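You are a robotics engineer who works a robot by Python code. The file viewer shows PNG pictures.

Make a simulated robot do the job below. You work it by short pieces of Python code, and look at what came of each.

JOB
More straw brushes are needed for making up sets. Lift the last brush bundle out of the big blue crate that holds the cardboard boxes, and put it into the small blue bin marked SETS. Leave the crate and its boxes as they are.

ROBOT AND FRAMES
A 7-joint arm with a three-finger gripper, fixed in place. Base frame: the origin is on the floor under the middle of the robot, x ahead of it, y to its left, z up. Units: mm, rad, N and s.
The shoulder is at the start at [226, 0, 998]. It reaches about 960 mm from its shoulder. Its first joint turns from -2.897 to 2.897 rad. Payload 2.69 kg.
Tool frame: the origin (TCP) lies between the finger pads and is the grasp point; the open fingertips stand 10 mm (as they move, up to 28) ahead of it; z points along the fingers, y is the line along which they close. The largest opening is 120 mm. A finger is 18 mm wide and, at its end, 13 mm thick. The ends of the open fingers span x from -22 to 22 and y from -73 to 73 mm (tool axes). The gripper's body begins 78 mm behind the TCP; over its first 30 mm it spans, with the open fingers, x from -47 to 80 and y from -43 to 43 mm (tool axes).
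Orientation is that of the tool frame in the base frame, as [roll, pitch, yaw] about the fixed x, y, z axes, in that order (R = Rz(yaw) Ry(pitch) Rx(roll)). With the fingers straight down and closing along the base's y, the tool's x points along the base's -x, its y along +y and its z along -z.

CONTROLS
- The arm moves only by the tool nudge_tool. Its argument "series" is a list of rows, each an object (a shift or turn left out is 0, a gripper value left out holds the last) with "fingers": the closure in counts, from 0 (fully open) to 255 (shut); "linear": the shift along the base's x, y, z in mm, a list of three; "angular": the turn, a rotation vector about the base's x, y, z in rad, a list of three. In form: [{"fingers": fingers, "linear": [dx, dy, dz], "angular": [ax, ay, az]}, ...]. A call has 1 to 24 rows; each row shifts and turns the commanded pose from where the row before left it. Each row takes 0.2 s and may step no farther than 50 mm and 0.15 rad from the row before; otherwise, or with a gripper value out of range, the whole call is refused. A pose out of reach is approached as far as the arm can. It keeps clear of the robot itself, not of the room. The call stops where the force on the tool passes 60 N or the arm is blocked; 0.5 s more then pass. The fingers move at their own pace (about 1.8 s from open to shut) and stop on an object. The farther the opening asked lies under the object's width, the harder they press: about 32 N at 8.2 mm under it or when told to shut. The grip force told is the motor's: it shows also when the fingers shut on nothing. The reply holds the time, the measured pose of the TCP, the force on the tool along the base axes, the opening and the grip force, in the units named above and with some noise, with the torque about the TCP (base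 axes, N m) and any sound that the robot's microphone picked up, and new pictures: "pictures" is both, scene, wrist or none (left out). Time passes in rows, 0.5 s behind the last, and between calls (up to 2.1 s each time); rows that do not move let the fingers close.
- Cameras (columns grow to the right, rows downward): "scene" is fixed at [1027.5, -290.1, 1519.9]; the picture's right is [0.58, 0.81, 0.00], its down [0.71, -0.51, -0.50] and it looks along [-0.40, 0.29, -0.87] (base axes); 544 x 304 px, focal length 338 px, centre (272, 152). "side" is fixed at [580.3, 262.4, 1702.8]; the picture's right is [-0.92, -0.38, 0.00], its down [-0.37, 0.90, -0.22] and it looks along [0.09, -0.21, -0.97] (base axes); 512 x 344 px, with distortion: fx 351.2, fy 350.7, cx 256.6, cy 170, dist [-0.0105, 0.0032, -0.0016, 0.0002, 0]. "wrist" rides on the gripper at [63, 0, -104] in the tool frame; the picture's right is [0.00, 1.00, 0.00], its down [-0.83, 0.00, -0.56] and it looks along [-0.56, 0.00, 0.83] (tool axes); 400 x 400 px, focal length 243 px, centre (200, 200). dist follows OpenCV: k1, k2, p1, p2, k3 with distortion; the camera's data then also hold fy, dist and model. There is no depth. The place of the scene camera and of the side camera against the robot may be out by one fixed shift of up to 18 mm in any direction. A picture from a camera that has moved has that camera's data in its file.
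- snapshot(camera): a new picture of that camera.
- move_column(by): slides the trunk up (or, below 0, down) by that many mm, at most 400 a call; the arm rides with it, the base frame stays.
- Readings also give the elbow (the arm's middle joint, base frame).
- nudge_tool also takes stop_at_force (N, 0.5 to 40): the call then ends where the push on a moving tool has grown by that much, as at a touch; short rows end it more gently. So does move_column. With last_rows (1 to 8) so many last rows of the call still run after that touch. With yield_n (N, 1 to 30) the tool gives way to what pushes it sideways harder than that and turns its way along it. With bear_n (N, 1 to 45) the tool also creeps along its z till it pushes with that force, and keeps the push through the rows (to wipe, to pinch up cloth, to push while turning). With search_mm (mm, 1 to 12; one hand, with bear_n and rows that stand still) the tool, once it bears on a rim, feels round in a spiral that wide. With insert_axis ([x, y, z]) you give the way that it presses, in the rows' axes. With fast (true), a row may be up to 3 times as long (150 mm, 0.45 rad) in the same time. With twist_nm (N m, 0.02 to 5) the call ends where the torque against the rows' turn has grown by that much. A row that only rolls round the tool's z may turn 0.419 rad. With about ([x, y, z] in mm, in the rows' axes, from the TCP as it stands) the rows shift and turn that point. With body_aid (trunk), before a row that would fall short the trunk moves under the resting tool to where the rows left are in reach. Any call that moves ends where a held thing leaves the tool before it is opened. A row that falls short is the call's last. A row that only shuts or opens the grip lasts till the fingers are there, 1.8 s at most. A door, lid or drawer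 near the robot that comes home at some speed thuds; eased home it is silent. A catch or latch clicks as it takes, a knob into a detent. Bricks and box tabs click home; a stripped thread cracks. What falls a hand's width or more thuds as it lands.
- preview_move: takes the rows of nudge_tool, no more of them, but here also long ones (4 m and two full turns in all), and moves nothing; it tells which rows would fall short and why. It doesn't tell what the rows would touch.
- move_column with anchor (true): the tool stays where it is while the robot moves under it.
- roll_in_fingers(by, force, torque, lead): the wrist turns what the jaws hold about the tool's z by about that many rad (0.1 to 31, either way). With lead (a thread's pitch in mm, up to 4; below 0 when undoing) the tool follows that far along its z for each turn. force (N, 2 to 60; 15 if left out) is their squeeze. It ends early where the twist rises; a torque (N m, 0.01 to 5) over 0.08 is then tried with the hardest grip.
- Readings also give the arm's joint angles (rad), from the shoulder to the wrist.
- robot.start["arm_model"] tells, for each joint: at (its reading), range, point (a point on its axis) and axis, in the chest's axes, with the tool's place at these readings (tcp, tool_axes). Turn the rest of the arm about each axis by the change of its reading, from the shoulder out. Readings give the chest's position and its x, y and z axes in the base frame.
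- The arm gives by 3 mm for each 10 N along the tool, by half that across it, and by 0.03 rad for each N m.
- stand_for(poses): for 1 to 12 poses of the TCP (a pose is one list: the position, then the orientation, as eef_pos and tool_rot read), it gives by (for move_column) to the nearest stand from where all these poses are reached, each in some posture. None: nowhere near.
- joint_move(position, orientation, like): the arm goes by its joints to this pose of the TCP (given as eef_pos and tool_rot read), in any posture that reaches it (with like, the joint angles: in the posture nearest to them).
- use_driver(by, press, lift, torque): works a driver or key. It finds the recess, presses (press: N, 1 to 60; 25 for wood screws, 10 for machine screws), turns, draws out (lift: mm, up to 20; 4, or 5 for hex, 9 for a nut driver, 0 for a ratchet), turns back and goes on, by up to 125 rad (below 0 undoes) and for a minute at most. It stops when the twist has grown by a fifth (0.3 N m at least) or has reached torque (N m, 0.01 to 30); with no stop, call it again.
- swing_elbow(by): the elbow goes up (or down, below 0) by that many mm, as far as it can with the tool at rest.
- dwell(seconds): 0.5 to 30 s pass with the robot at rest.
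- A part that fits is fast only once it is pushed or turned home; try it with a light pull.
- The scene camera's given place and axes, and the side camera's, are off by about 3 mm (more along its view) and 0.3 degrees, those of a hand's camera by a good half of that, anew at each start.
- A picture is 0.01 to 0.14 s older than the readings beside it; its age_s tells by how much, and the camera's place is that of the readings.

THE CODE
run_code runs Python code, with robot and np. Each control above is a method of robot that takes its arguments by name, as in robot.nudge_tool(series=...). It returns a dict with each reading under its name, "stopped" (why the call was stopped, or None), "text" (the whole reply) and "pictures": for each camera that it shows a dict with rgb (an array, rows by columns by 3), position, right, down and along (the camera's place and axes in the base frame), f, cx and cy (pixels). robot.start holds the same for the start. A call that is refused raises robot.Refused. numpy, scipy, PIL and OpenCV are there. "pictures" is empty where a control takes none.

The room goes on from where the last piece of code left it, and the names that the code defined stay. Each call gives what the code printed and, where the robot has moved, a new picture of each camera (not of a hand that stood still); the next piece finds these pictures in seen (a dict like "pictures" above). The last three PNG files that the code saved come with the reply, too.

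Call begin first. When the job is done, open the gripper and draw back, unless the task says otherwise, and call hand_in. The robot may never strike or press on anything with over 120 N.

Request:
begin()

```text
The code runs in /workdir/runs/start0.
clock: 0.0
eef_pos: [493.2, -124.4, 1035.9]
tool_rot: [3.142, 0.0, 3.141]
wrist_force: [0.0, 0.4, 0.0]
torque: [-0.01, -0.02, -0.01]
width: 120.2
grip_force: 0.1
joint angles: [-0.674, 1.801, 0.841, 2.157, 0.923, 1.997, 1.424]
elbow: [510.0, 196.9, 1101.8]
trunk travel left (down, up): [-575.0, 38.0]
chest position: [126.8, 0.2, 998.1]
chest axes: [[1.0, -0.0002, 0.0], [0.0002, 1.0, 0.0], [0.0, 0.0, 1.0]]
at 0 s; pictures: scene, wrist, side
```

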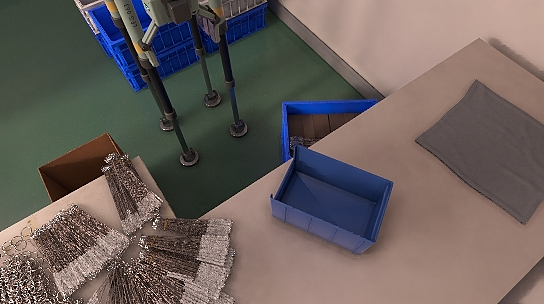

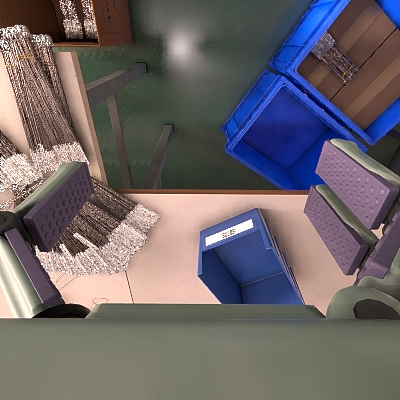

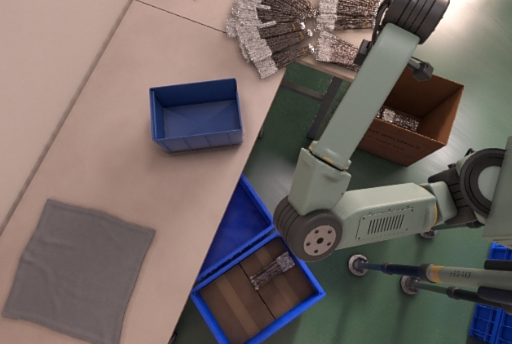

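```python
import numpy as np, cv2
from PIL import Image
s=robot.start
print(s.keys())
print(s['arm_model'])
for k,v in s['pictures'].items():
    print(k,{a:b for a,b in v.items() if a!='rgb'})
def save(p,name,sc=3,box=None):
    im=Image.fromarray(p['rgb'])
    if box: im=im.crop(box)
    im.resize((int(im.width*sc),int(im.height*sc)),Image.LANCZOS).save(name)
for k in ['scene','wrist','side']:
    save(s['pictures'][k],k+'.png',2.5 if k!='wrist' else 3)
```

```text
dict_keys(['stopped', 'text', 'clock', 'eef_pos', 'tool_rot', 'wrist_force', 'torque', 'width', 'grip_force', 'joint angles', 'elbow', 'trunk travel left (down, up)', 'chest position', 'chest axes', 'pictures', 'arm_model'])
{'at': [-0.67352, 1.80135, 0.84195, 2.1574, 0.92363, 1.99648, 1.42471], 'range': [[-2.86234, 2.86234], [-1.15192, 2.16421], [-2.56563, 2.56563], [0.03491, 2.56563], [-2.86234, 2.86234], [-2.00713, 2.00713], [-3.00197, 3.00197]], 'point': [[100.0, 0.0, 100.0], [100.0, 0.0, 0.0], [182.2, 65.6, 24.7], [386.2, 194.7, 105.1], [400.0, 95.5, 172.1], [367.5, -125.0, 273.3], [367.5, -125.1, 203.3]], 'axis': [[0.0, 0.0, -1.0], [0.6237, -0.7817, 0.0], [0.761, 0.6072, 0.2285], [0.5486, -0.4142, -0.7263], [-0.1329, -0.9008, 0.4134], [0.9893, -0.1458, 0.0004], [0.0003, -0.0005, -1.0]], 'slides': [False, False, False, False, False, False, False], 'tcp': [367.5, -125.1, 37.9], 'tool_axes': [[-1.0, 0.0002, -0.0003], [0.0002, 1.0, -0.0005], [0.0003, -0.0005, -1.0]]}
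scene {'position': array([1027.5, -290.1, 1519.9]), 'right': array([0.5836, 0.812 , 0.    ]), 'down': array([ 0.7054, -0.507 , -0.4953]), 'along': array([-0.4022,  0.2891, -0.8687]), 'f': 338.2, 'cx': 272.0, 'cy': 152.0, 'age_s': 0.124}
wrist {'position': array([ 430.8, -125.4, 1140.3]), 'right': array([-4.e-03,  1.e+00,  4.e-04]), 'down': array([0.8311, 0.003 , 0.5562]), 'along': array([ 0.5562,  0.0025, -0.8311]), 'f': 242.6, 'cx': 200.0, 'cy': 200.0, 'age_s': 0.029}
side {'position': array([ 580.3,  262.4, 1702.8]), 'right': array([-0.9236, -0.3833,  0.    ]), 'down': array([-0.3735,  0.9001, -0.2243]), 'along': array([ 0.086 , -0.2072, -0.9745]), 'f': 351.2, 'cx': 256.6, 'cy': 170.0, 'fy': 350.7, 'dist': array([-0.0105,  0.0032, -0.0016,  0.0002,  0.    ]), 'model': 'radial', 'age_s': 0.098}
at 0 s; pictures: scene.png, wrist.png, side.png
```

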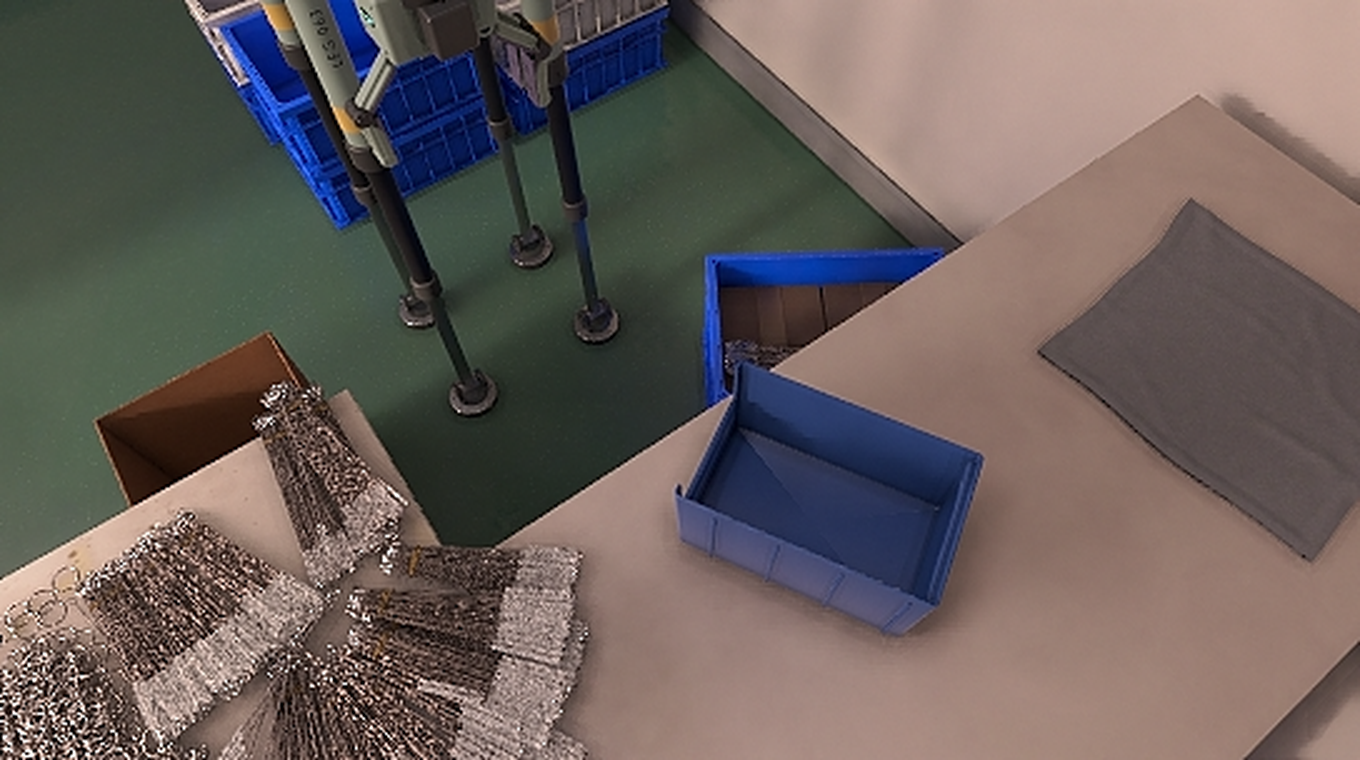

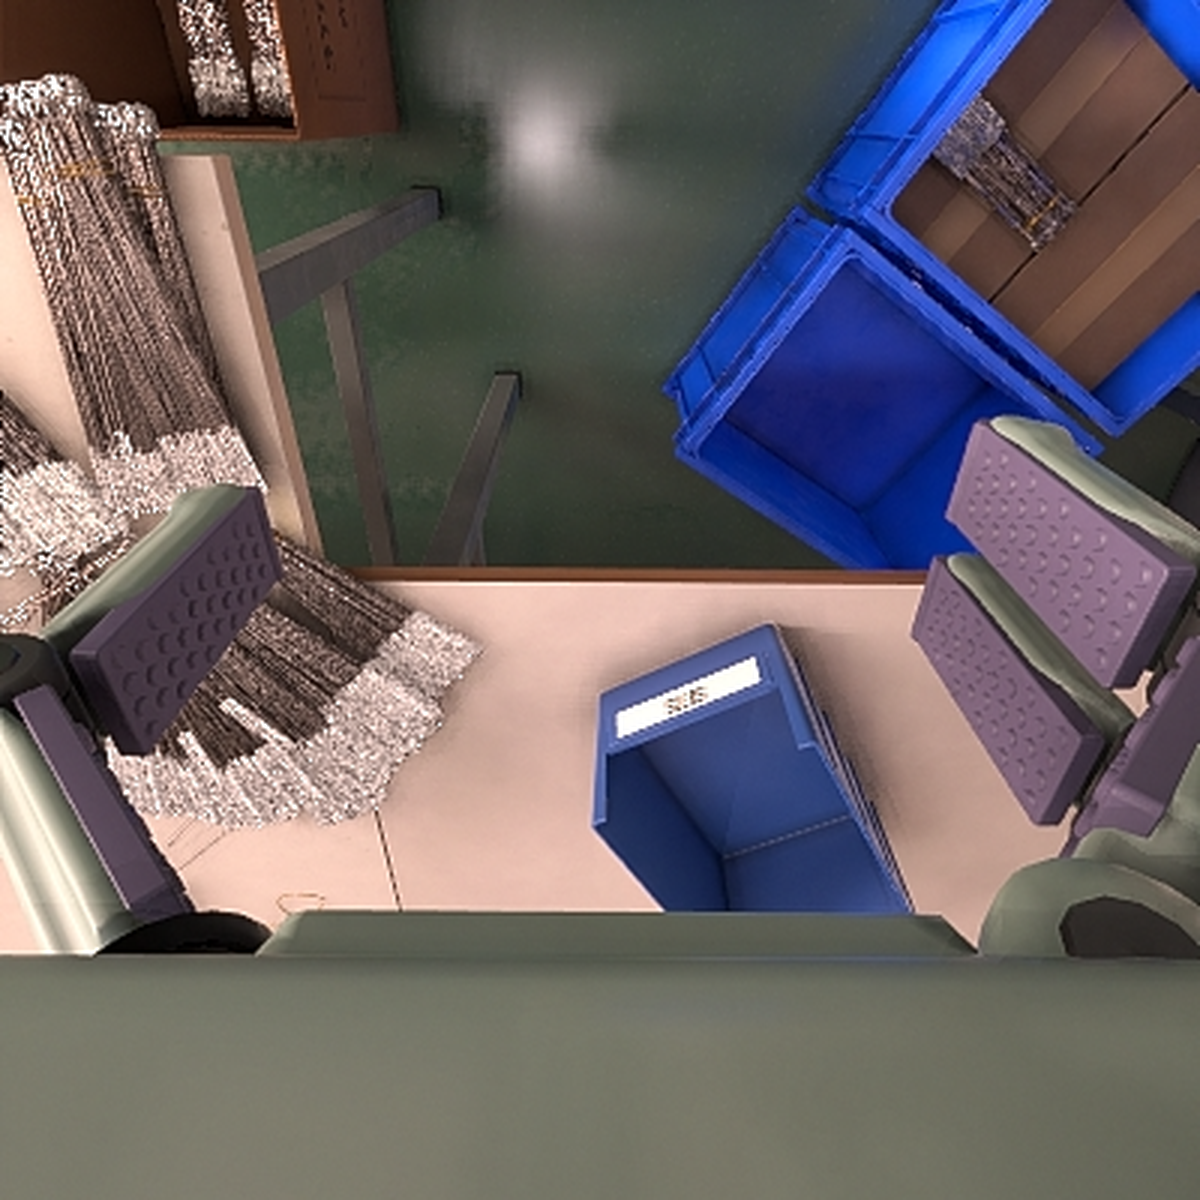

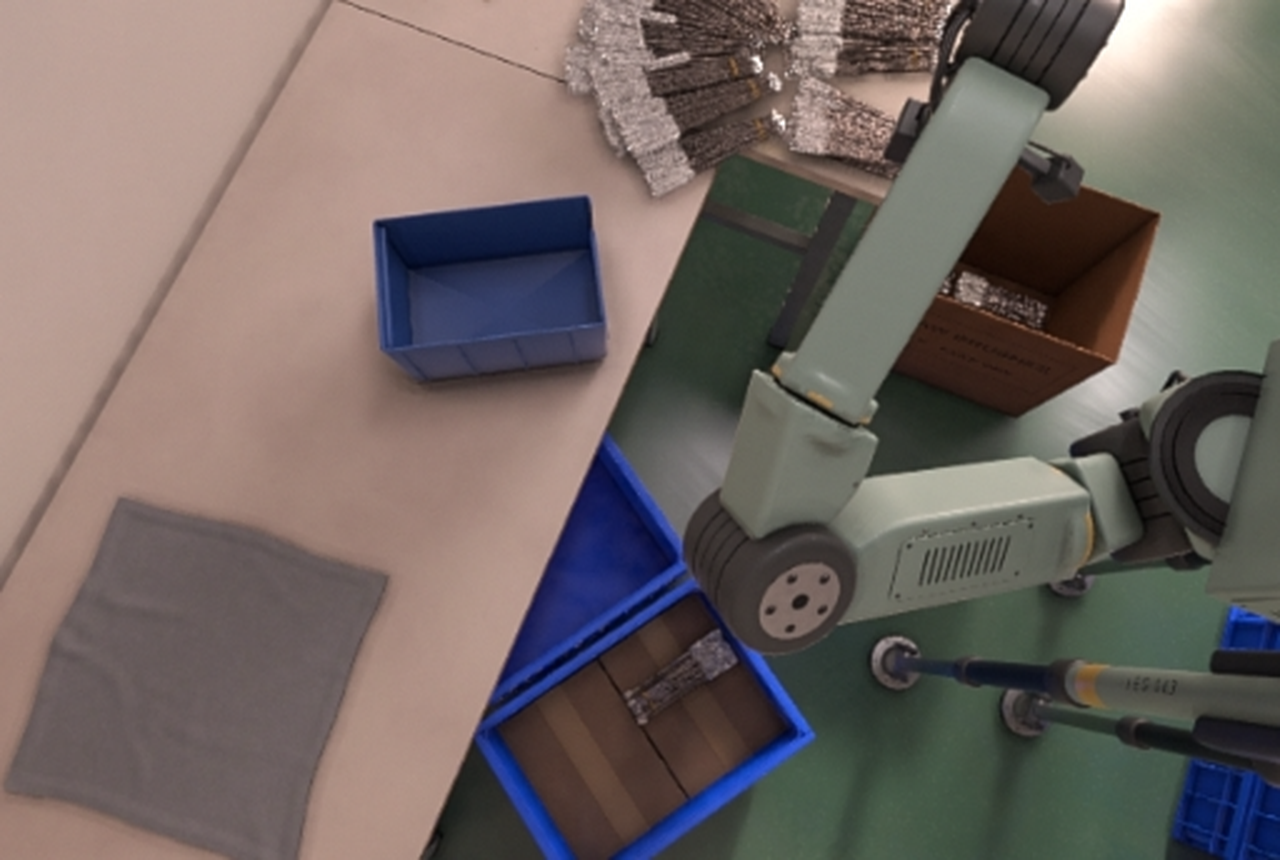

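```python
def ray(p,u,v):
    if 'dist' in p:
        K=np.array([[p['f'],0,p['cx']],[0,p.get('fy',p['f']),p['cy']],[0,0,1]])
        x,y=cv2.undistortPoints(np.array([[[u,v]]],float),K,np.array(p['dist']))[0,0]
    else:
        x=(u-p['cx'])/p['f']; y=(v-p['cy'])/p['f']
    d=np.array(p['along'])+x*np.array(p['right'])+y*np.array(p['down'])
    return np.array(p['position'],float),d/np.linalg.norm(d)
def tri(*obs):
    A=np.zeros((3,3));b=np.zeros(3);rs=[]
    for p,u,v in obs:
        o,d=ray(p,u,v);M=np.eye(3)-np.outer(d,d);A+=M;b+=M@o;rs.append((o,M))
    x=np.linalg.solve(A,b)
    return x.round(1),[round(float(np.linalg.norm(M@(x-o))),1) for o,M in rs]
def onz(p,u,v,z):
    o,d=ray(p,u,v);return (o+d*(z-o[2])/d[2]).round(1)
def proj(p,X):
    q=np.array(X,float)-p['position'];z=q@p['along']
    return np.array([p['cx']+p['f']*(q@p['right'])/z,p['cy']+p.get('fy',p['f'])*(q@p['down'])/z])
P0=s['pictures'];S=P0['scene'];W=P0['wrist'];D=P0['side']
print('handle end',tri((D,637/2.5,705/2.5),(W,1055/3,227/3)))
print('crate corner near empty crate/table',tri((D,480/2.5,737/2.5),(W,1118/3,432/3)))
print('crate corner robot side',tri((D,812/2.5,735/2.5),(S,707/2.5,257/2.5)))
print('crate corner',onz(W,868/3,210/3,300))
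print('bin back corner A',tri((D,376/2.5,222/2.5),(S,937/2.5,603/2.5)))
print('bin back corner B',tri((D,382/2.5,349/2.5),(S,982/2.5,455/2.5)))
print('bin front top A',tri((D,588/2.5,197/2.5),(S,678/2.5,487/2.5),(W,596/3,822/3)))
print('bin front top B',tri((D,604/2.5,322/2.5),(S,742/2.5,364/2.5),(W,810/3,745/3)))
print('cloth',tri((D,387/2.5,575/2.5),(S,1040/2.5,352/2.5)))
print('cloth',tri((D,120/2.5,498/2.5),(S,1310/2.5,560/2.5)))
print('foot',tri((D,895/2.5,662/2.5),(S,597/2.5,322/2.5)))
print('foot',tri((D,1025/2.5,712/2.5),(S,530/2.5,247/2.5)))
```

```text
handle end (array([537. , 379.4, 238.9]), [3.1, 3.1])
crate corner near empty crate/table (array([748.3, 508.9, 289.5]), [3.4, 3.4])
crate corner robot side (array([275.6, 312.3, 286.6]), [0.9, 0.9])
crate corner [512.2 149.3 300. ]
bin back corner A (array([1001.5,  -17.2,  842.4]), [0.4, 0.4])
bin back corner B (array([931.4, 107. , 843.2]), [1.5, 1.5])
bin front top A (array([ 800.9, -127.9,  841.9]), [4.5, 2.1, 3.4])
bin front top B (array([732.7,  -5.8, 840.2]), [2.1, 0.9, 2.5])
cloth (array([861.5, 319.3, 722.4]), [0.4, 0.4])
cloth (array([1179. ,  358.1,  718.1]), [1.3, 1.3])
foot (array([126. , 143.4,  38.1]), [0.0, 0.0])
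foot (array([-125.2,  133.9,   36.9]), [4.2, 4.2])
at 0 s; pictures: none, as the robot has not moved
```

```python
from scipy.spatial.transform import Rotation as Rot
for n,(u,v) in {'edge1':(735,155),'edge2':(610,430),'edge3':(420,860),'rt':(880,205)}.items(): print(n,onz(D,u/2.5,v/2.5,720))
for n,(u,v) in {'inner':(495,545),'left corner':(1198,95),'rt corner':(345,390),'rt2':(0,580)}.items(): print(n,onz(S,u/2.5,v/2.5,720))
print('wall',onz(S,915/2.5,245/2.5,0),onz(S,670/2.5,25/2.5,0))
print('bristle end',onz(D,727/2.5,645/2.5,235),'handle',onz(D,637/2.5,707/2.5,235))
print('crate',[onz(D,u/2.5,v/2.5,288) for u,v in [(812,735),(478,737),(700,583)]])
AM=s['arm_model']
def fk(q,chest):
    pts=[np.array(p,float) for p in AM['point']]+[np.array(AM['tcp'],float)]
    ax=[np.array(a,float)/np.linalg.norm(a) for a in AM['axis']]
    R=np.eye(3);t=np.zeros(3);out=[]
    for i in range(7):
        out.append(R@pts[i]+t)
        Ri=Rot.from_rotvec(ax[i]*(q[i]-AM['at'][i])).as_matrix()
        t=R@(pts[i]-Ri@pts[i])+t;R=R@Ri
    out.append(R@pts[7]+t)
    return np.array(out)+np.array(chest),R@np.array(AM['tool_axes']).T
print(fk(s['joint angles'],s['chest position'])[0].round())
def Rdown(yaw): return Rot.from_euler('z',yaw)*Rot.from_euler('xyz',[np.pi,0,np.pi])
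def pose(p,yaw): return list(map(float,p))+list(map(float,Rdown(yaw).as_euler('xyz')))
print(robot.stand_for(poses=[pose([495,310,220],1.0)]))
print(robot.stand_for(poses=[pose([495,310,220],1.0),pose([495,310,900],1.0),pose([860,-10,750],0.5)]))
r=robot.preview_move(series=[{'linear':[0,434,0],'angular':[0,0,1.0]},{'linear':[0,0,-400]},{'linear':[0,0,-410]}])
print(r)
```

```text
edge1 [ 691.7 -307.5  720. ]
edge2 [698.1  72.7 720. ]
edge3 [701.3 569.2 720. ]
rt [ 504.  -312.5  720. ]
inner [ 702.5 -279.8  720. ]
left corner [705.6 801.3 720. ]
rt corner [ 455.8 -325.4  720. ]
rt2 [ 455.7 -682.7  720. ]
wall [348.7 856.6   0. ] [-594.9  842.5    0. ]
bristle end [440.8 236.4 235. ] handle [538.7 381.6 235. ]
crate [array([276.5, 312.8, 288. ]), array([748.2, 511.7, 288. ]), array([520.4, 164.3, 288. ])]
[[ 227.    0. 1098.]
 [ 227.    0.  998.]
 [ 309.   66. 1023.]
 [ 513.  195. 1103.]
 [ 527.   96. 1170.]
 [ 494. -124. 1272.]
 [ 494. -125. 1202.]
 [ 494. -125. 1036.]]
{'stopped': None, 'text': 'by: -200.0', 'by': -200.0, 'pictures': {}}
{'stopped': None, 'text': 'by: -100.0', 'by': -100.0, 'pictures': {}}
{'stopped': None, 'text': 'every row is in reach', 'every row is in reach': '', 'pictures': {}}
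at 0 s; pictures: scene, wrist, side
```

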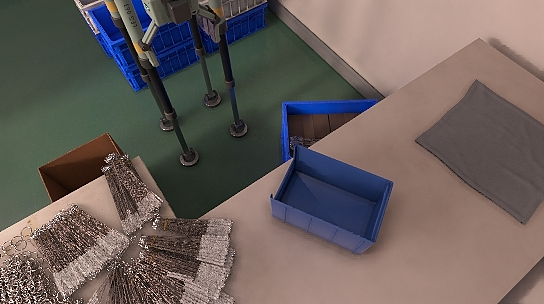

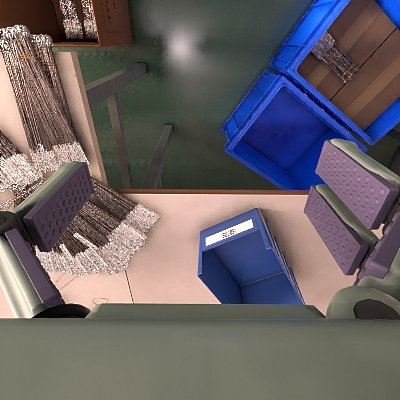

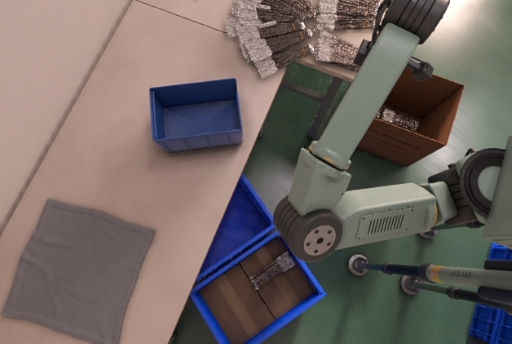

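```python
last=s
def show(r):
    global last
    last=r
    print({k:r.get(k) for k in ['stopped','eef_pos','tool_rot','wrist_force','torque','width','grip_force','joint angles','elbow','trunk travel left (down, up)']})
    for l in r['text'].split('\n'):
        if 'sound' in l or 'heard' in l or 'short' in l: print(l)
def curR(): return Rot.from_euler('xyz',last['tool_rot'])
def go(p=None,R=None,step=30,astep=0.08,fingers=None,pictures=None,**kw):
    d=np.zeros(3) if p is None else np.array(p,float)-np.array(last['eef_pos'])
    w=np.zeros(3) if R is None else (R*curR().inv()).as_rotvec()
    n=int(max(1,np.ceil(np.linalg.norm(d)/step),np.ceil(np.linalg.norm(w)/astep)))
    rows=[{'linear':(d/n).tolist(),'angular':(w/n).tolist()} for _ in range(n)]
    if fingers is not None:
        for x in rows:x['fingers']=fingers
    for i in range(0,n,24):
        a=dict(kw)
        if pictures and i+24>=n:a['pictures']=pictures
        r=robot.nudge_tool(series=rows[i:i+24],**a);show(r)
        if r['stopped']:break
    return r
r=go([490,280,1000],Rdown(0.98))
print(r['text'])
print(fk(r['joint angles'],r['chest position'])[0].round())
```

```text
{'stopped': None, 'eef_pos': [489.6, 277.7, 1000.0], 'tool_rot': [3.141, -0.005, -2.16], 'wrist_force': [-0.6, 0.2, 0.0], 'torque': [0.01, -0.02, -0.02], 'width': 120.2, 'grip_force': 0.1, 'joint angles': [-1.888, 1.885, 1.103, 1.988, 1.073, 1.843, 1.918], 'elbow': [152.7, 331.1, 1124.4], 'trunk travel left (down, up)': [-575.0, 38.0]}
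clock: 3.3
eef_pos: [489.6, 277.7, 1000.0]
tool_rot: [3.141, -0.005, -2.16]
wrist_force: [-0.6, 0.2, 0.0]
torque: [0.01, -0.02, -0.02]
width: 120.2
grip_force: 0.1
joint angles: [-1.888, 1.885, 1.103, 1.988, 1.073, 1.843, 1.918]
elbow: [152.7, 331.1, 1124.4]
joints allow a turn about the tool's z of: [1.047, -0.175]
trunk travel left (down, up): [-575.0, 38.0]
chest position: [124.4, 1.0, 997.7]
chest axes: [[1.0, 0.0, 0.0001], [0.0, 1.0, 0.0002], [-0.0001, -0.0002, 1.0]]
[[2.240e+02 1.000e+00 1.098e+03]
 [2.240e+02 1.000e+00 9.980e+02]
 [1.920e+02 9.900e+01 1.031e+03]
 [1.490e+02 3.310e+02 1.124e+03]
 [2.600e+02 3.360e+02 1.171e+03]
 [4.890e+02 2.790e+02 1.236e+03]
 [4.890e+02 2.790e+02 1.166e+03]
 [4.880e+02 2.780e+02 1.001e+03]]
at 3 s; pictures: scene, wrist, side
```

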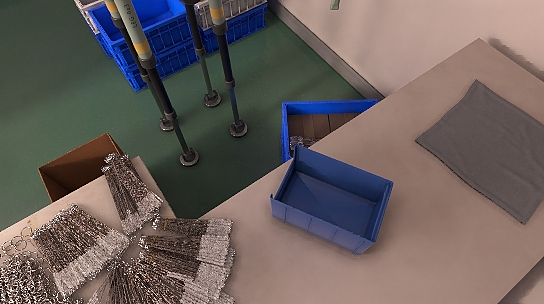

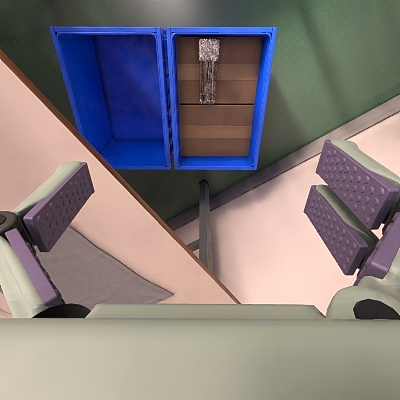

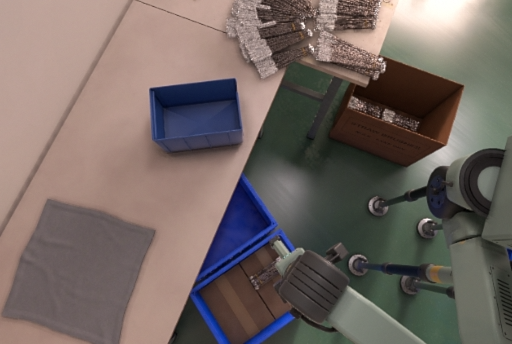

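```python
W1=seen['wrist']
r=robot.move_column(by=-200);show(r)
r=go([490,300,560],Rdown(0.98),pictures='wrist')
print(r['text'])
print(fk(r['joint angles'],r['chest position'])[0].round().tolist())
W2=r['pictures']['wrist'];save(W2,'w.png',3)
```

```text
{'stopped': None, 'eef_pos': [489.0, 278.1, 800.4], 'tool_rot': [3.141, -0.002, -2.161], 'wrist_force': [0.6, 0.4, -0.2], 'torque': [0.0, -0.01, -0.04], 'width': 120.2, 'grip_force': 0.0, 'joint angles': [-1.894, 1.888, 1.11, 1.995, 1.075, 1.833, 1.92], 'elbow': [151.1, 331.4, 927.5], 'trunk travel left (down, up)': [-375.0, 238.0]}
{'stopped': None, 'eef_pos': [489.9, 294.3, 560.7], 'tool_rot': [3.139, 0.003, -2.161], 'wrist_force': [0.5, -0.6, 0.5], 'torque': [0.05, 0.02, 0.01], 'width': 120.2, 'grip_force': 0.0, 'joint angles': [-1.927, 1.588, 1.588, 2.18, 1.569, 1.548, 1.909], 'elbow': [134.1, 350.9, 807.9], 'trunk travel left (down, up)': [-375.0, 238.0]}
clock: 8.5
eef_pos: [489.9, 294.3, 560.7]
tool_rot: [3.139, 0.003, -2.161]
wrist_force: [0.5, -0.6, 0.5]
torque: [0.05, 0.02, 0.01]
width: 120.2
grip_force: 0.0
joint angles: [-1.927, 1.588, 1.588, 2.18, 1.569, 1.548, 1.909]
elbow: [134.1, 350.9, 807.9]
joints allow a turn about the tool's z of: [1.047, -4.887]
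trunk travel left (down, up): [-375.0, 238.0]
chest position: [127.0, 0.5, 800.4]
chest axes: [[1.0, 0.0, 0.0001], [0.0, 1.0, 0.0], [-0.0001, 0.0, 1.0]]
[[227.0, 0.0, 900.0], [227.0, 0.0, 800.0], [189.0, 102.0, 802.0], [135.0, 350.0, 806.0], [255.0, 355.0, 803.0], [492.0, 294.0, 797.0], [492.0, 294.0, 727.0], [492.0, 295.0, 562.0]]
at 8 s; pictures: scene, wrist, side, w.png
```

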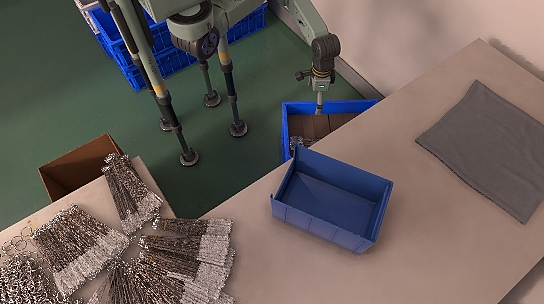

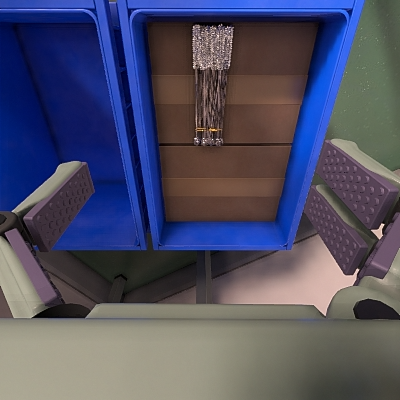

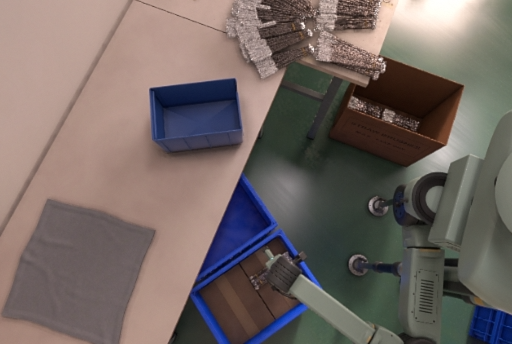

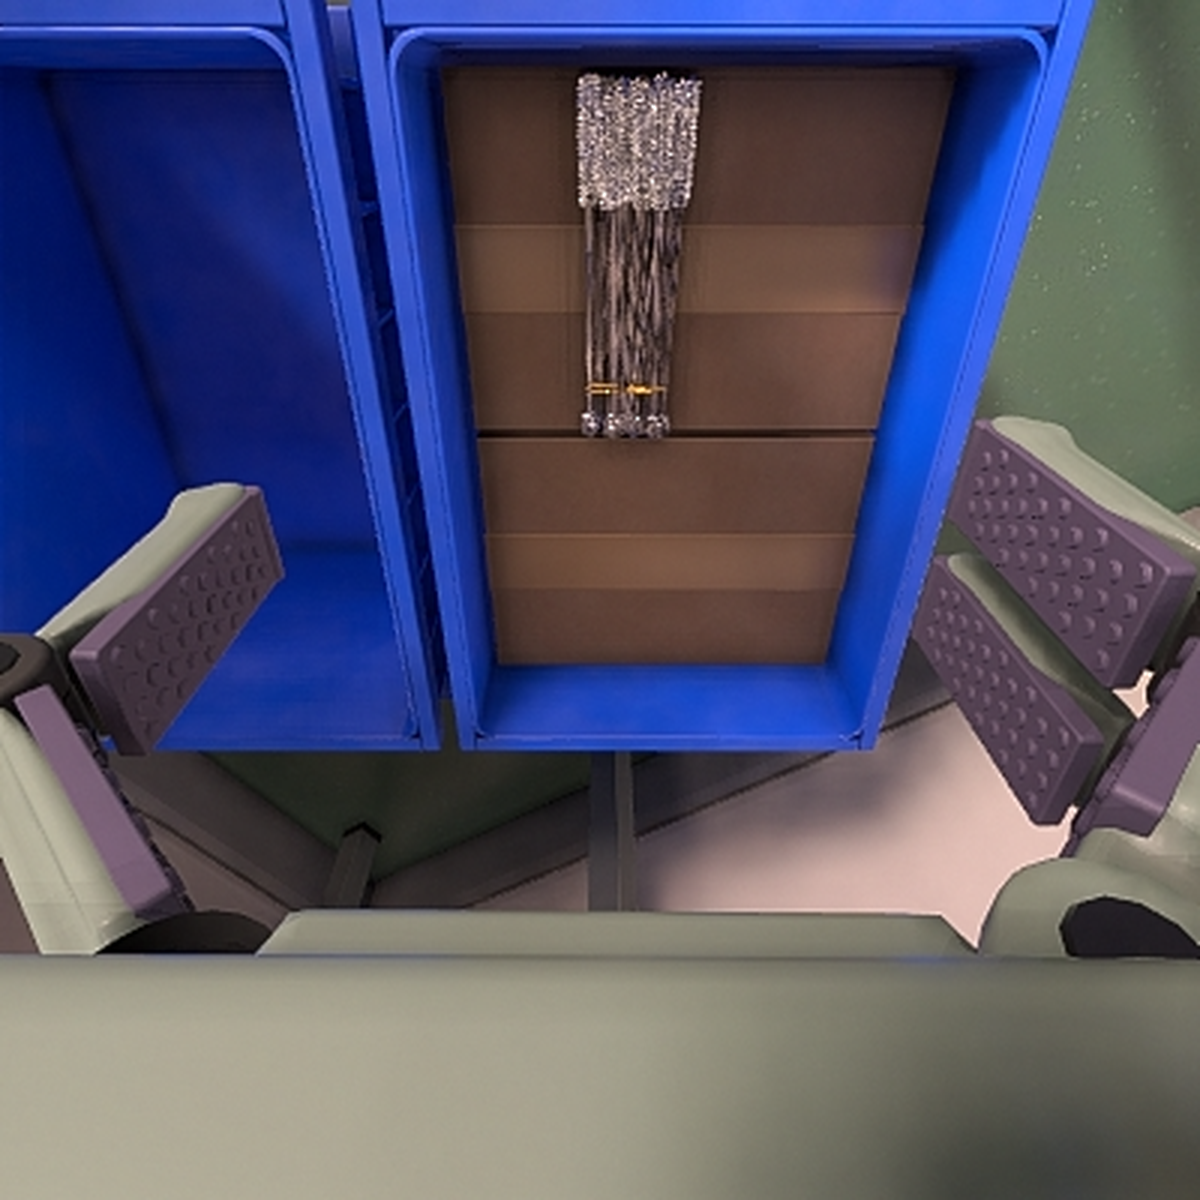

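```python
ex=np.array([np.cos(0.98),np.sin(0.98),0]);ey=np.array([-np.sin(0.98),np.cos(0.98),0])
c=np.array([485,300,380.])
r=go(c-ex*30+ey*70,Rdown(0.98));r=robot.nudge_tool(series=[{},{}],pictures='wrist');show(r);W3=r['pictures']['wrist'];save(W3,'w3.png',3)
r=go(c-ex*30-ey*70,Rdown(0.98));r=robot.nudge_tool(series=[{},{}],pictures='wrist');show(r);W4=r['pictures']['wrist'];save(W4,'w4.png',3)
print(fk(r['joint angles'],r['chest position'])[0].round().tolist())
```

```text
{'stopped': None, 'eef_pos': [409.5, 317.5, 379.6], 'tool_rot': [-3.136, -0.001, -2.164], 'wrist_force': [0.4, -0.4, -0.1], 'torque': [-0.01, -0.01, -0.02], 'width': 120.2, 'grip_force': 0.1, 'joint angles': [-2.066, 1.546, 2.086, 2.131, 1.881, 1.15, 2.026], 'elbow': [79.6, 330.6, 769.0], 'trunk travel left (down, up)': [-375.0, 238.0]}
{'stopped': None, 'eef_pos': [409.8, 317.5, 379.9], 'tool_rot': [-3.135, -0.001, -2.164], 'wrist_force': [-0.8, 0.1, -0.4], 'torque': [0.0, 0.03, 0.0], 'width': 120.2, 'grip_force': 0.0, 'joint angles': [-2.066, 1.546, 2.086, 2.131, 1.881, 1.15, 2.026], 'elbow': [79.6, 330.6, 769.0], 'trunk travel left (down, up)': [-375.0, 238.0]}
{'stopped': None, 'eef_pos': [525.6, 236.0, 378.5], 'tool_rot': [3.139, -0.001, -2.162], 'wrist_force': [0.7, 0.2, 0.4], 'torque': [0.01, 0.02, 0.02], 'width': 120.2, 'grip_force': 0.0, 'joint angles': [-1.71, 1.445, 2.012, 2.087, 1.915, 1.264, 1.702], 'elbow': [208.8, 354.7, 735.9], 'trunk travel left (down, up)': [-375.0, 238.0]}
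{'stopped': None, 'eef_pos': [526.0, 235.5, 378.4], 'tool_rot': [3.14, -0.001, -2.162], 'wrist_force': [-0.8, -0.9, -0.7], 'torque': [-0.03, -0.02, 0.0], 'width': 120.2, 'grip_force': 0.1, 'joint angles': [-1.71, 1.443, 2.012, 2.089, 1.915, 1.262, 1.702], 'elbow': [208.8, 354.7, 735.9], 'trunk travel left (down, up)': [-375.0, 238.0]}
[[226.0, -2.0, 897.0], [226.0, -2.0, 797.0], [211.0, 105.0, 783.0], [208.0, 355.0, 736.0], [318.0, 337.0, 689.0], [526.0, 233.0, 615.0], [526.0, 233.0, 545.0], [526.0, 233.0, 379.0]]
at 13 s; pictures: scene, wrist, side, w3.png, w4.png
```

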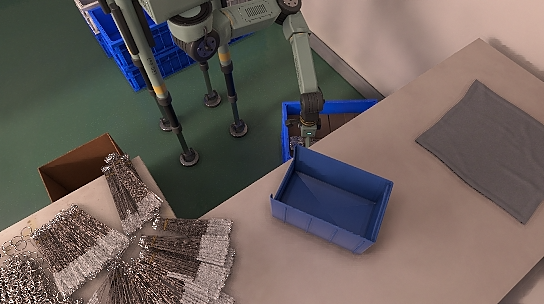

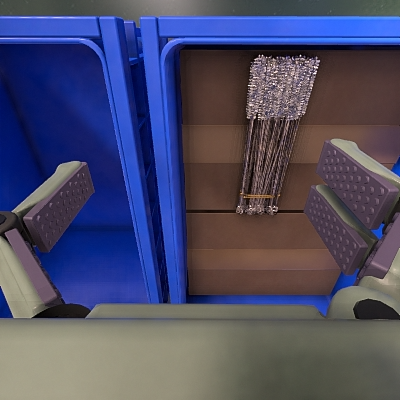

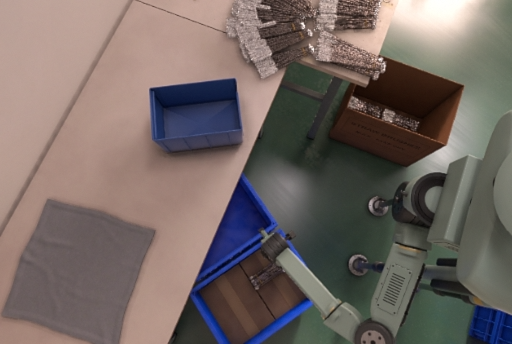

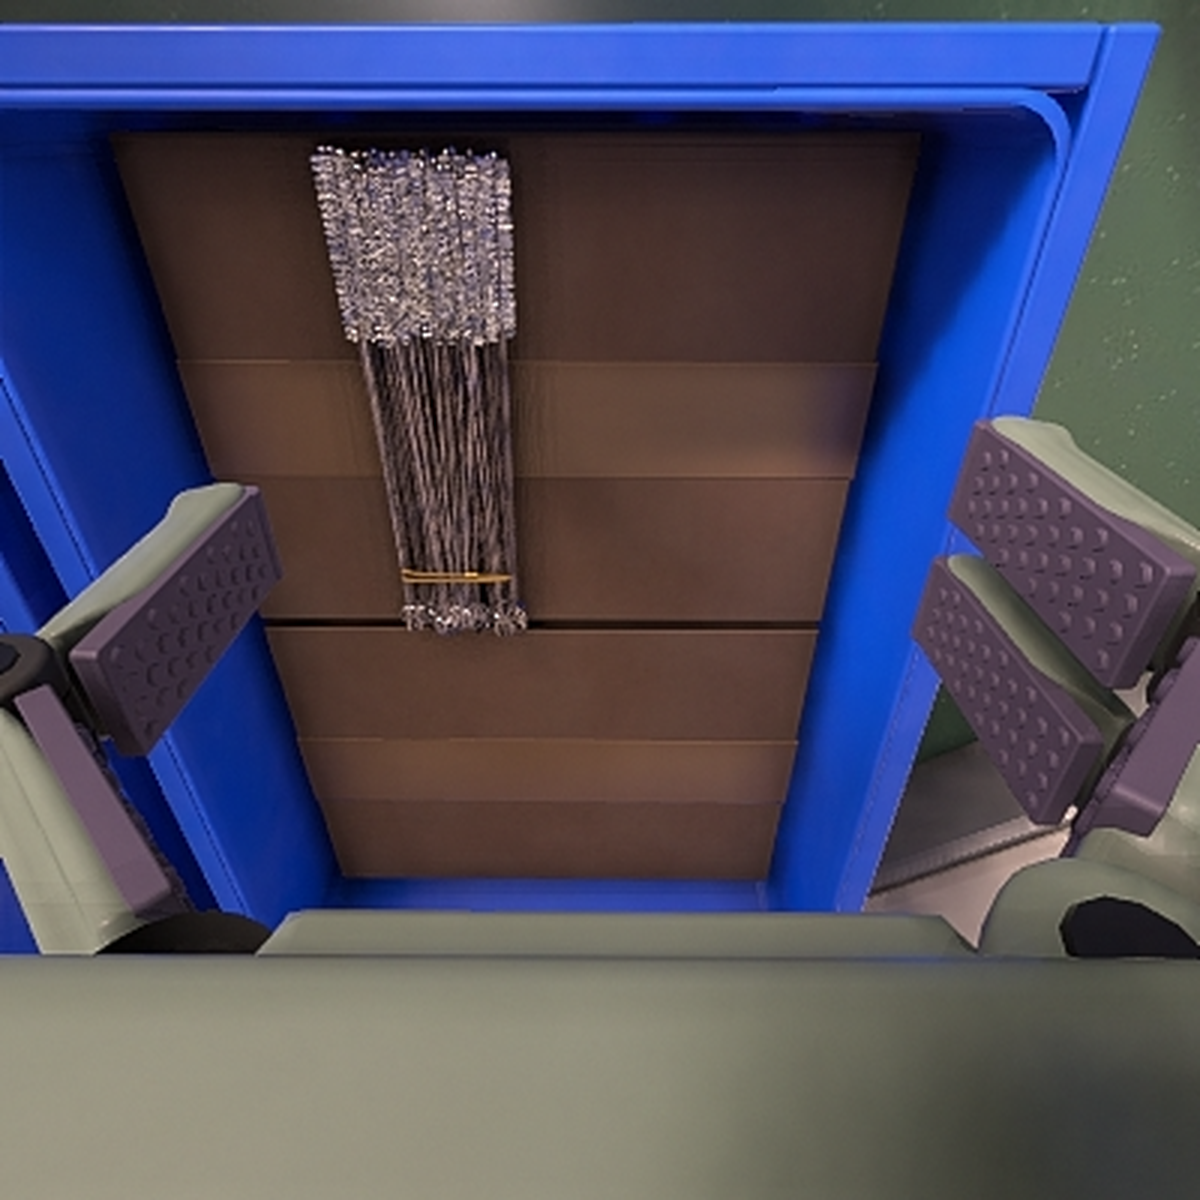

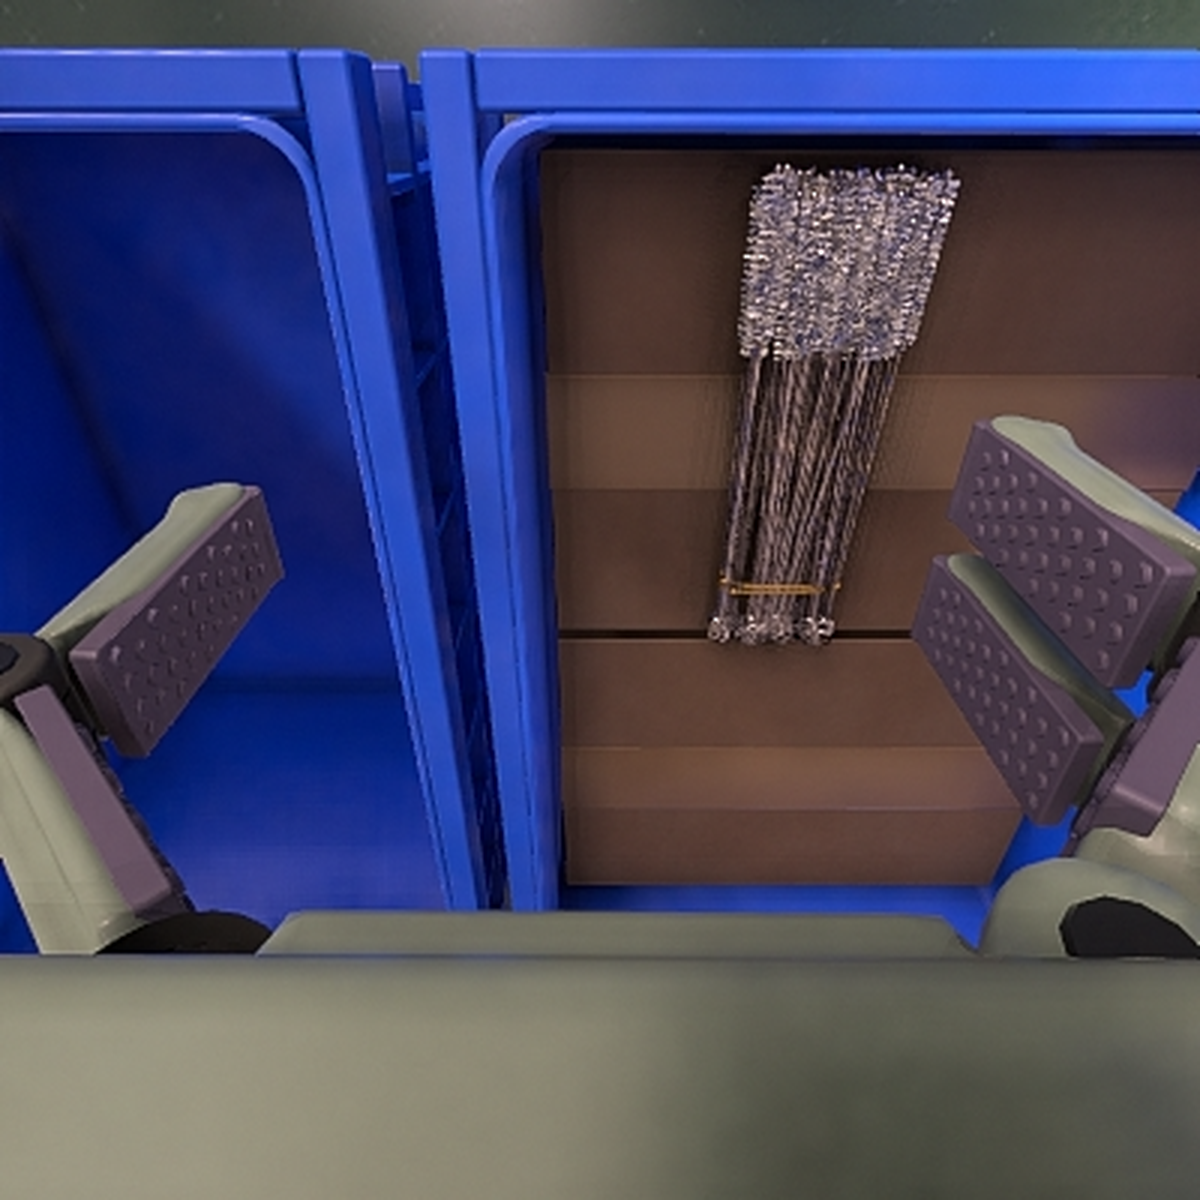

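```python
def T(name,*obs):
    x,e=tri(*[(p,u/3,v/3) for p,u,v in obs]);print(name,x,e,'along',round(x@ex,1),'across',round(x@ey,1));return x
T('box corner near-left',(W3,112,133),(W4,541,151),(W2,442,68))
T('box far-left',(W3,342,878),(W4,567,884),(W2,497,664))
T('box far-right',(W3,770,880),(W4,992,886),(W2,826,664))
T('tape left',(W3,177,361),(W4,546,374),(W2,454,225))
T('gap left',(W3,268,629),(W4,560,640),(W2,478,437))
T('box near-right',(W3,920,134),(W2,954,68))
T('tape right',(W3,878,363),(W2,924,225))
T('bristle tip L',(W3,313,153),(W4,768,170),(W2,579,76))
T('bristle tip R',(W3,508,155),(W4,960,175),(W2,701,78))
T('bristle base L',(W3,346,340),(W4,742,355),(W2,580,207))
T('bristle base R',(W3,516,338),(W4,915,350),(W2,691,206))
T('band L',(W3,403,574),(W4,722,583),(W2,586,388))
T('band R',(W3,513,577),(W4,840,585),(W2,668,389))
T('handle L',(W3,405,620),(W4,709,630),(W2,582,425))
T('handle R',(W3,527,620),(W4,833,630),(W2,669,426))
T('rim',(W3,1090,88),(W2,1058,25))
T('rim',(W4,478,110),(W2,386,24))
save(W3,'a.png',8,(90,40,190,220));save(W4,'b.png',8,(225,45,325,225))
```

```text
box corner near-left [513.2 180.3 201.3] [0.4, 1.0, 1.2] along 435.6 across -325.8
box far-left [730.8 504.6 203.6] [1.2, 0.9, 0.5] along 826.1 across -325.9
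box far-right [509.4 653.5 203.3] [0.5, 0.8, 0.7] along 826.5 across -59.0
tape left [554.3 240.  203.9] [0.9, 0.9, 1.0] along 508.1 across -326.7
gap left [622.8 346.2 203.6] [1.1, 1.2, 1.3] along 634.4 across -324.4
box near-right [294.9 326.1 206.6] [0.1, 0.1] along 435.1 across -63.3
tape right [334.2 385.  212.4] [0.2, 0.2] along 505.9 across -63.1
bristle tip L [456.3 223.5 220.1] [0.7, 0.6, 0.7] along 439.8 across -254.5
bristle tip R [406.4 257.7 219.5] [0.5, 0.4, 0.9] along 440.4 across -194.0
bristle base L [488.9 270.5 217.8] [0.7, 0.9, 1.3] along 497.0 across -255.4
bristle base R [437.8 303.2 218.3] [0.8, 1.2, 1.0] along 495.7 across -194.7
band L [542.7 356.5 210.9] [1.0, 0.8, 0.5] along 598.4 across -252.1
band R [499.8 382.7 216.8] [1.2, 1.3, 1.3] along 596.2 across -201.9
handle L [559.  375.3 211.2] [1.0, 1.0, 1.1] along 623.1 across -255.2
handle R [511.9 406.6 211.8] [0.5, 0.4, 0.4] along 622.8 across -198.6
rim [283.7 320.9 287.1] [0.5, 0.5] along 424.5 across -56.9
rim [516.2 163.6 260.6] [1.1, 1.1] along 423.4 across -337.6
at 13 s; pictures: a.png, b.png
```

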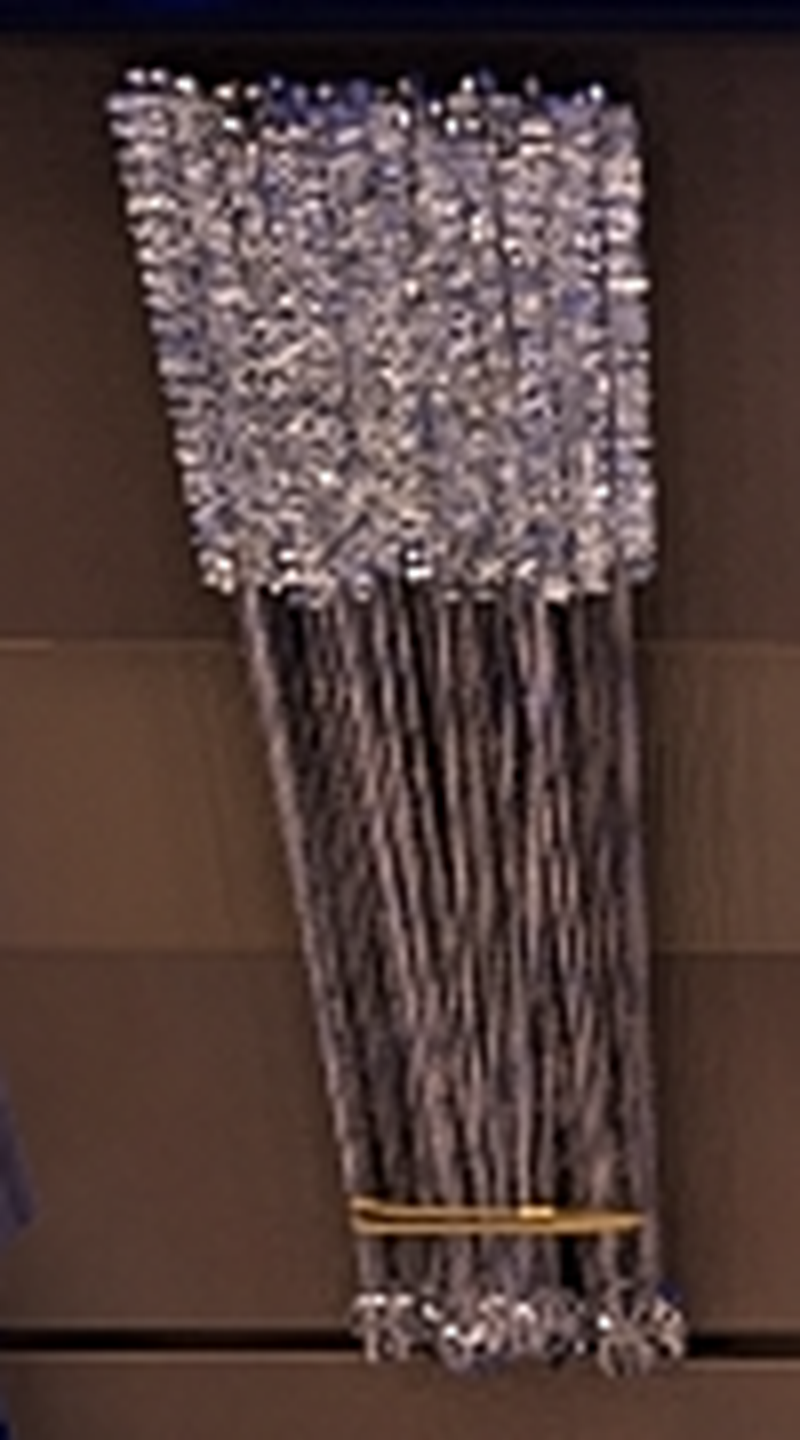

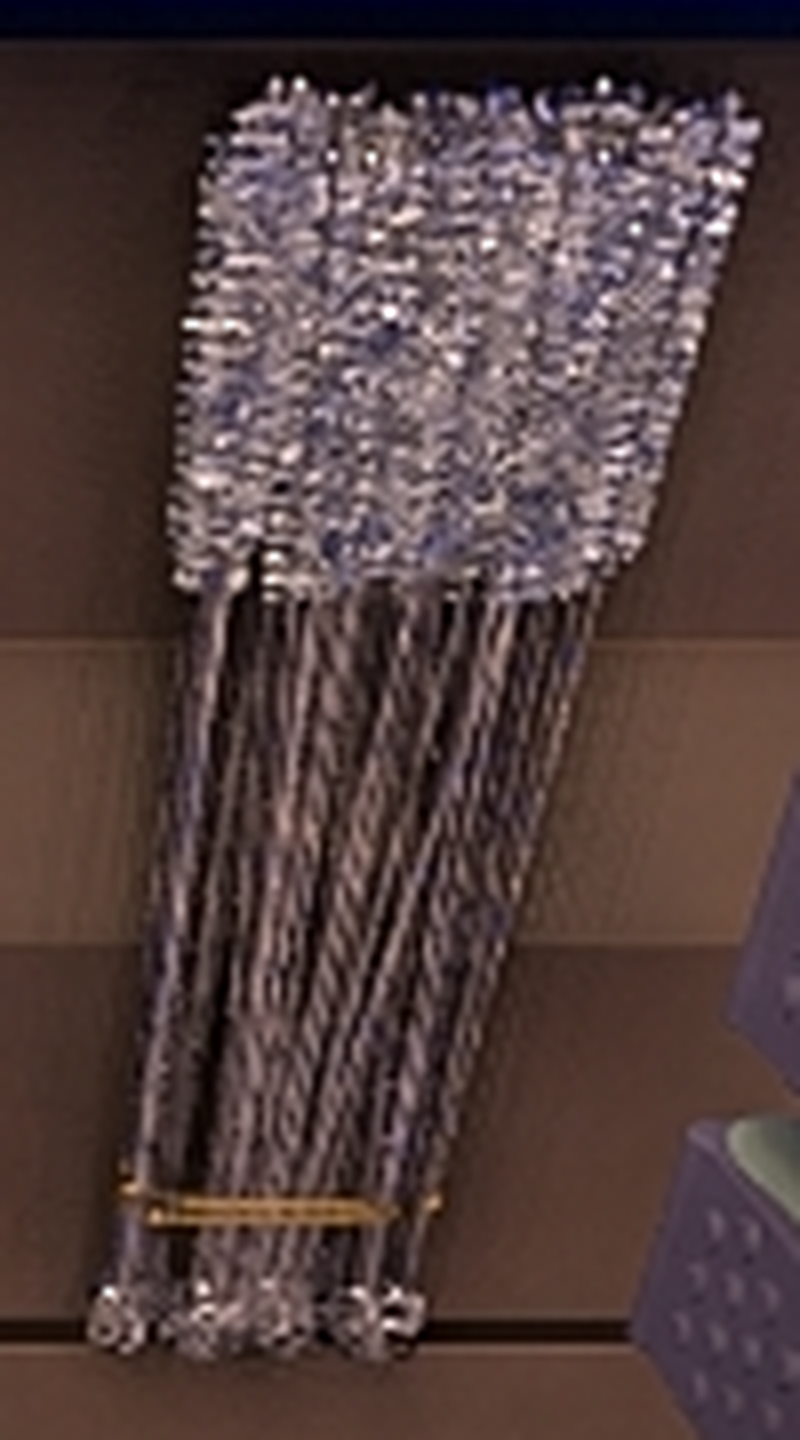

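```python
G=ex*535+ey*(-226)
print(G)
r=go([G[0],G[1],330],Rdown(0.98),step=20)
FP=[]
for f in [0,60,90,120,145]:
    r=robot.nudge_tool(series=[{'fingers':f},{},{}],pictures='wrist');print(f,r['width'],r['eef_pos']);FP.append((r['width'],r['pictures']['wrist'],r))
show(r)
im=np.vstack([np.hstack([x[1]['rgb'][100:300] for x in FP[:2]]),np.hstack([x[1]['rgb'][100:300] for x in FP[2:4]]),np.hstack([FP[4][1]['rgb'][100:300]]*2)])
Image.fromarray(im).resize((1600,1200),Image.LANCZOS).save('f.png')
```

```text
[485.69946825 318.42899764   0.        ]
{'stopped': None, 'eef_pos': [487.4, 320.7, 330.5], 'tool_rot': [3.14, -0.001, -2.162], 'wrist_force': [0.6, -0.2, -0.9], 'torque': [0.0, 0.0, -0.05], 'width': 120.2, 'grip_force': 0.0, 'joint angles': [-1.831, 1.415, 2.091, 1.904, 1.913, 1.145, 1.972], 'elbow': [165.9, 347.9, 724.8], 'trunk travel left (down, up)': [-375.0, 238.0]}
0 120.2 [487.6, 320.4, 330.7]
60 92.3 [487.6, 320.4, 330.7]
90 78.1 [487.6, 320.4, 330.7]
120 64.1 [487.6, 320.4, 330.7]
145 52.0 [487.6, 320.4, 330.7]
{'stopped': None, 'eef_pos': [487.6, 320.4, 330.7], 'tool_rot': [3.139, -0.001, -2.162], 'wrist_force': [-0.4, 0.1, -0.3], 'torque': [-0.01, 0.01, -0.02], 'width': 52.0, 'grip_force': 0.0, 'joint angles': [-1.829, 1.417, 2.091, 1.906, 1.915, 1.147, 1.97], 'elbow': [165.9, 347.9, 724.8], 'trunk travel left (down, up)': [-375.0, 238.0]}
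at 20 s; pictures: scene, wrist, side, f.png
```

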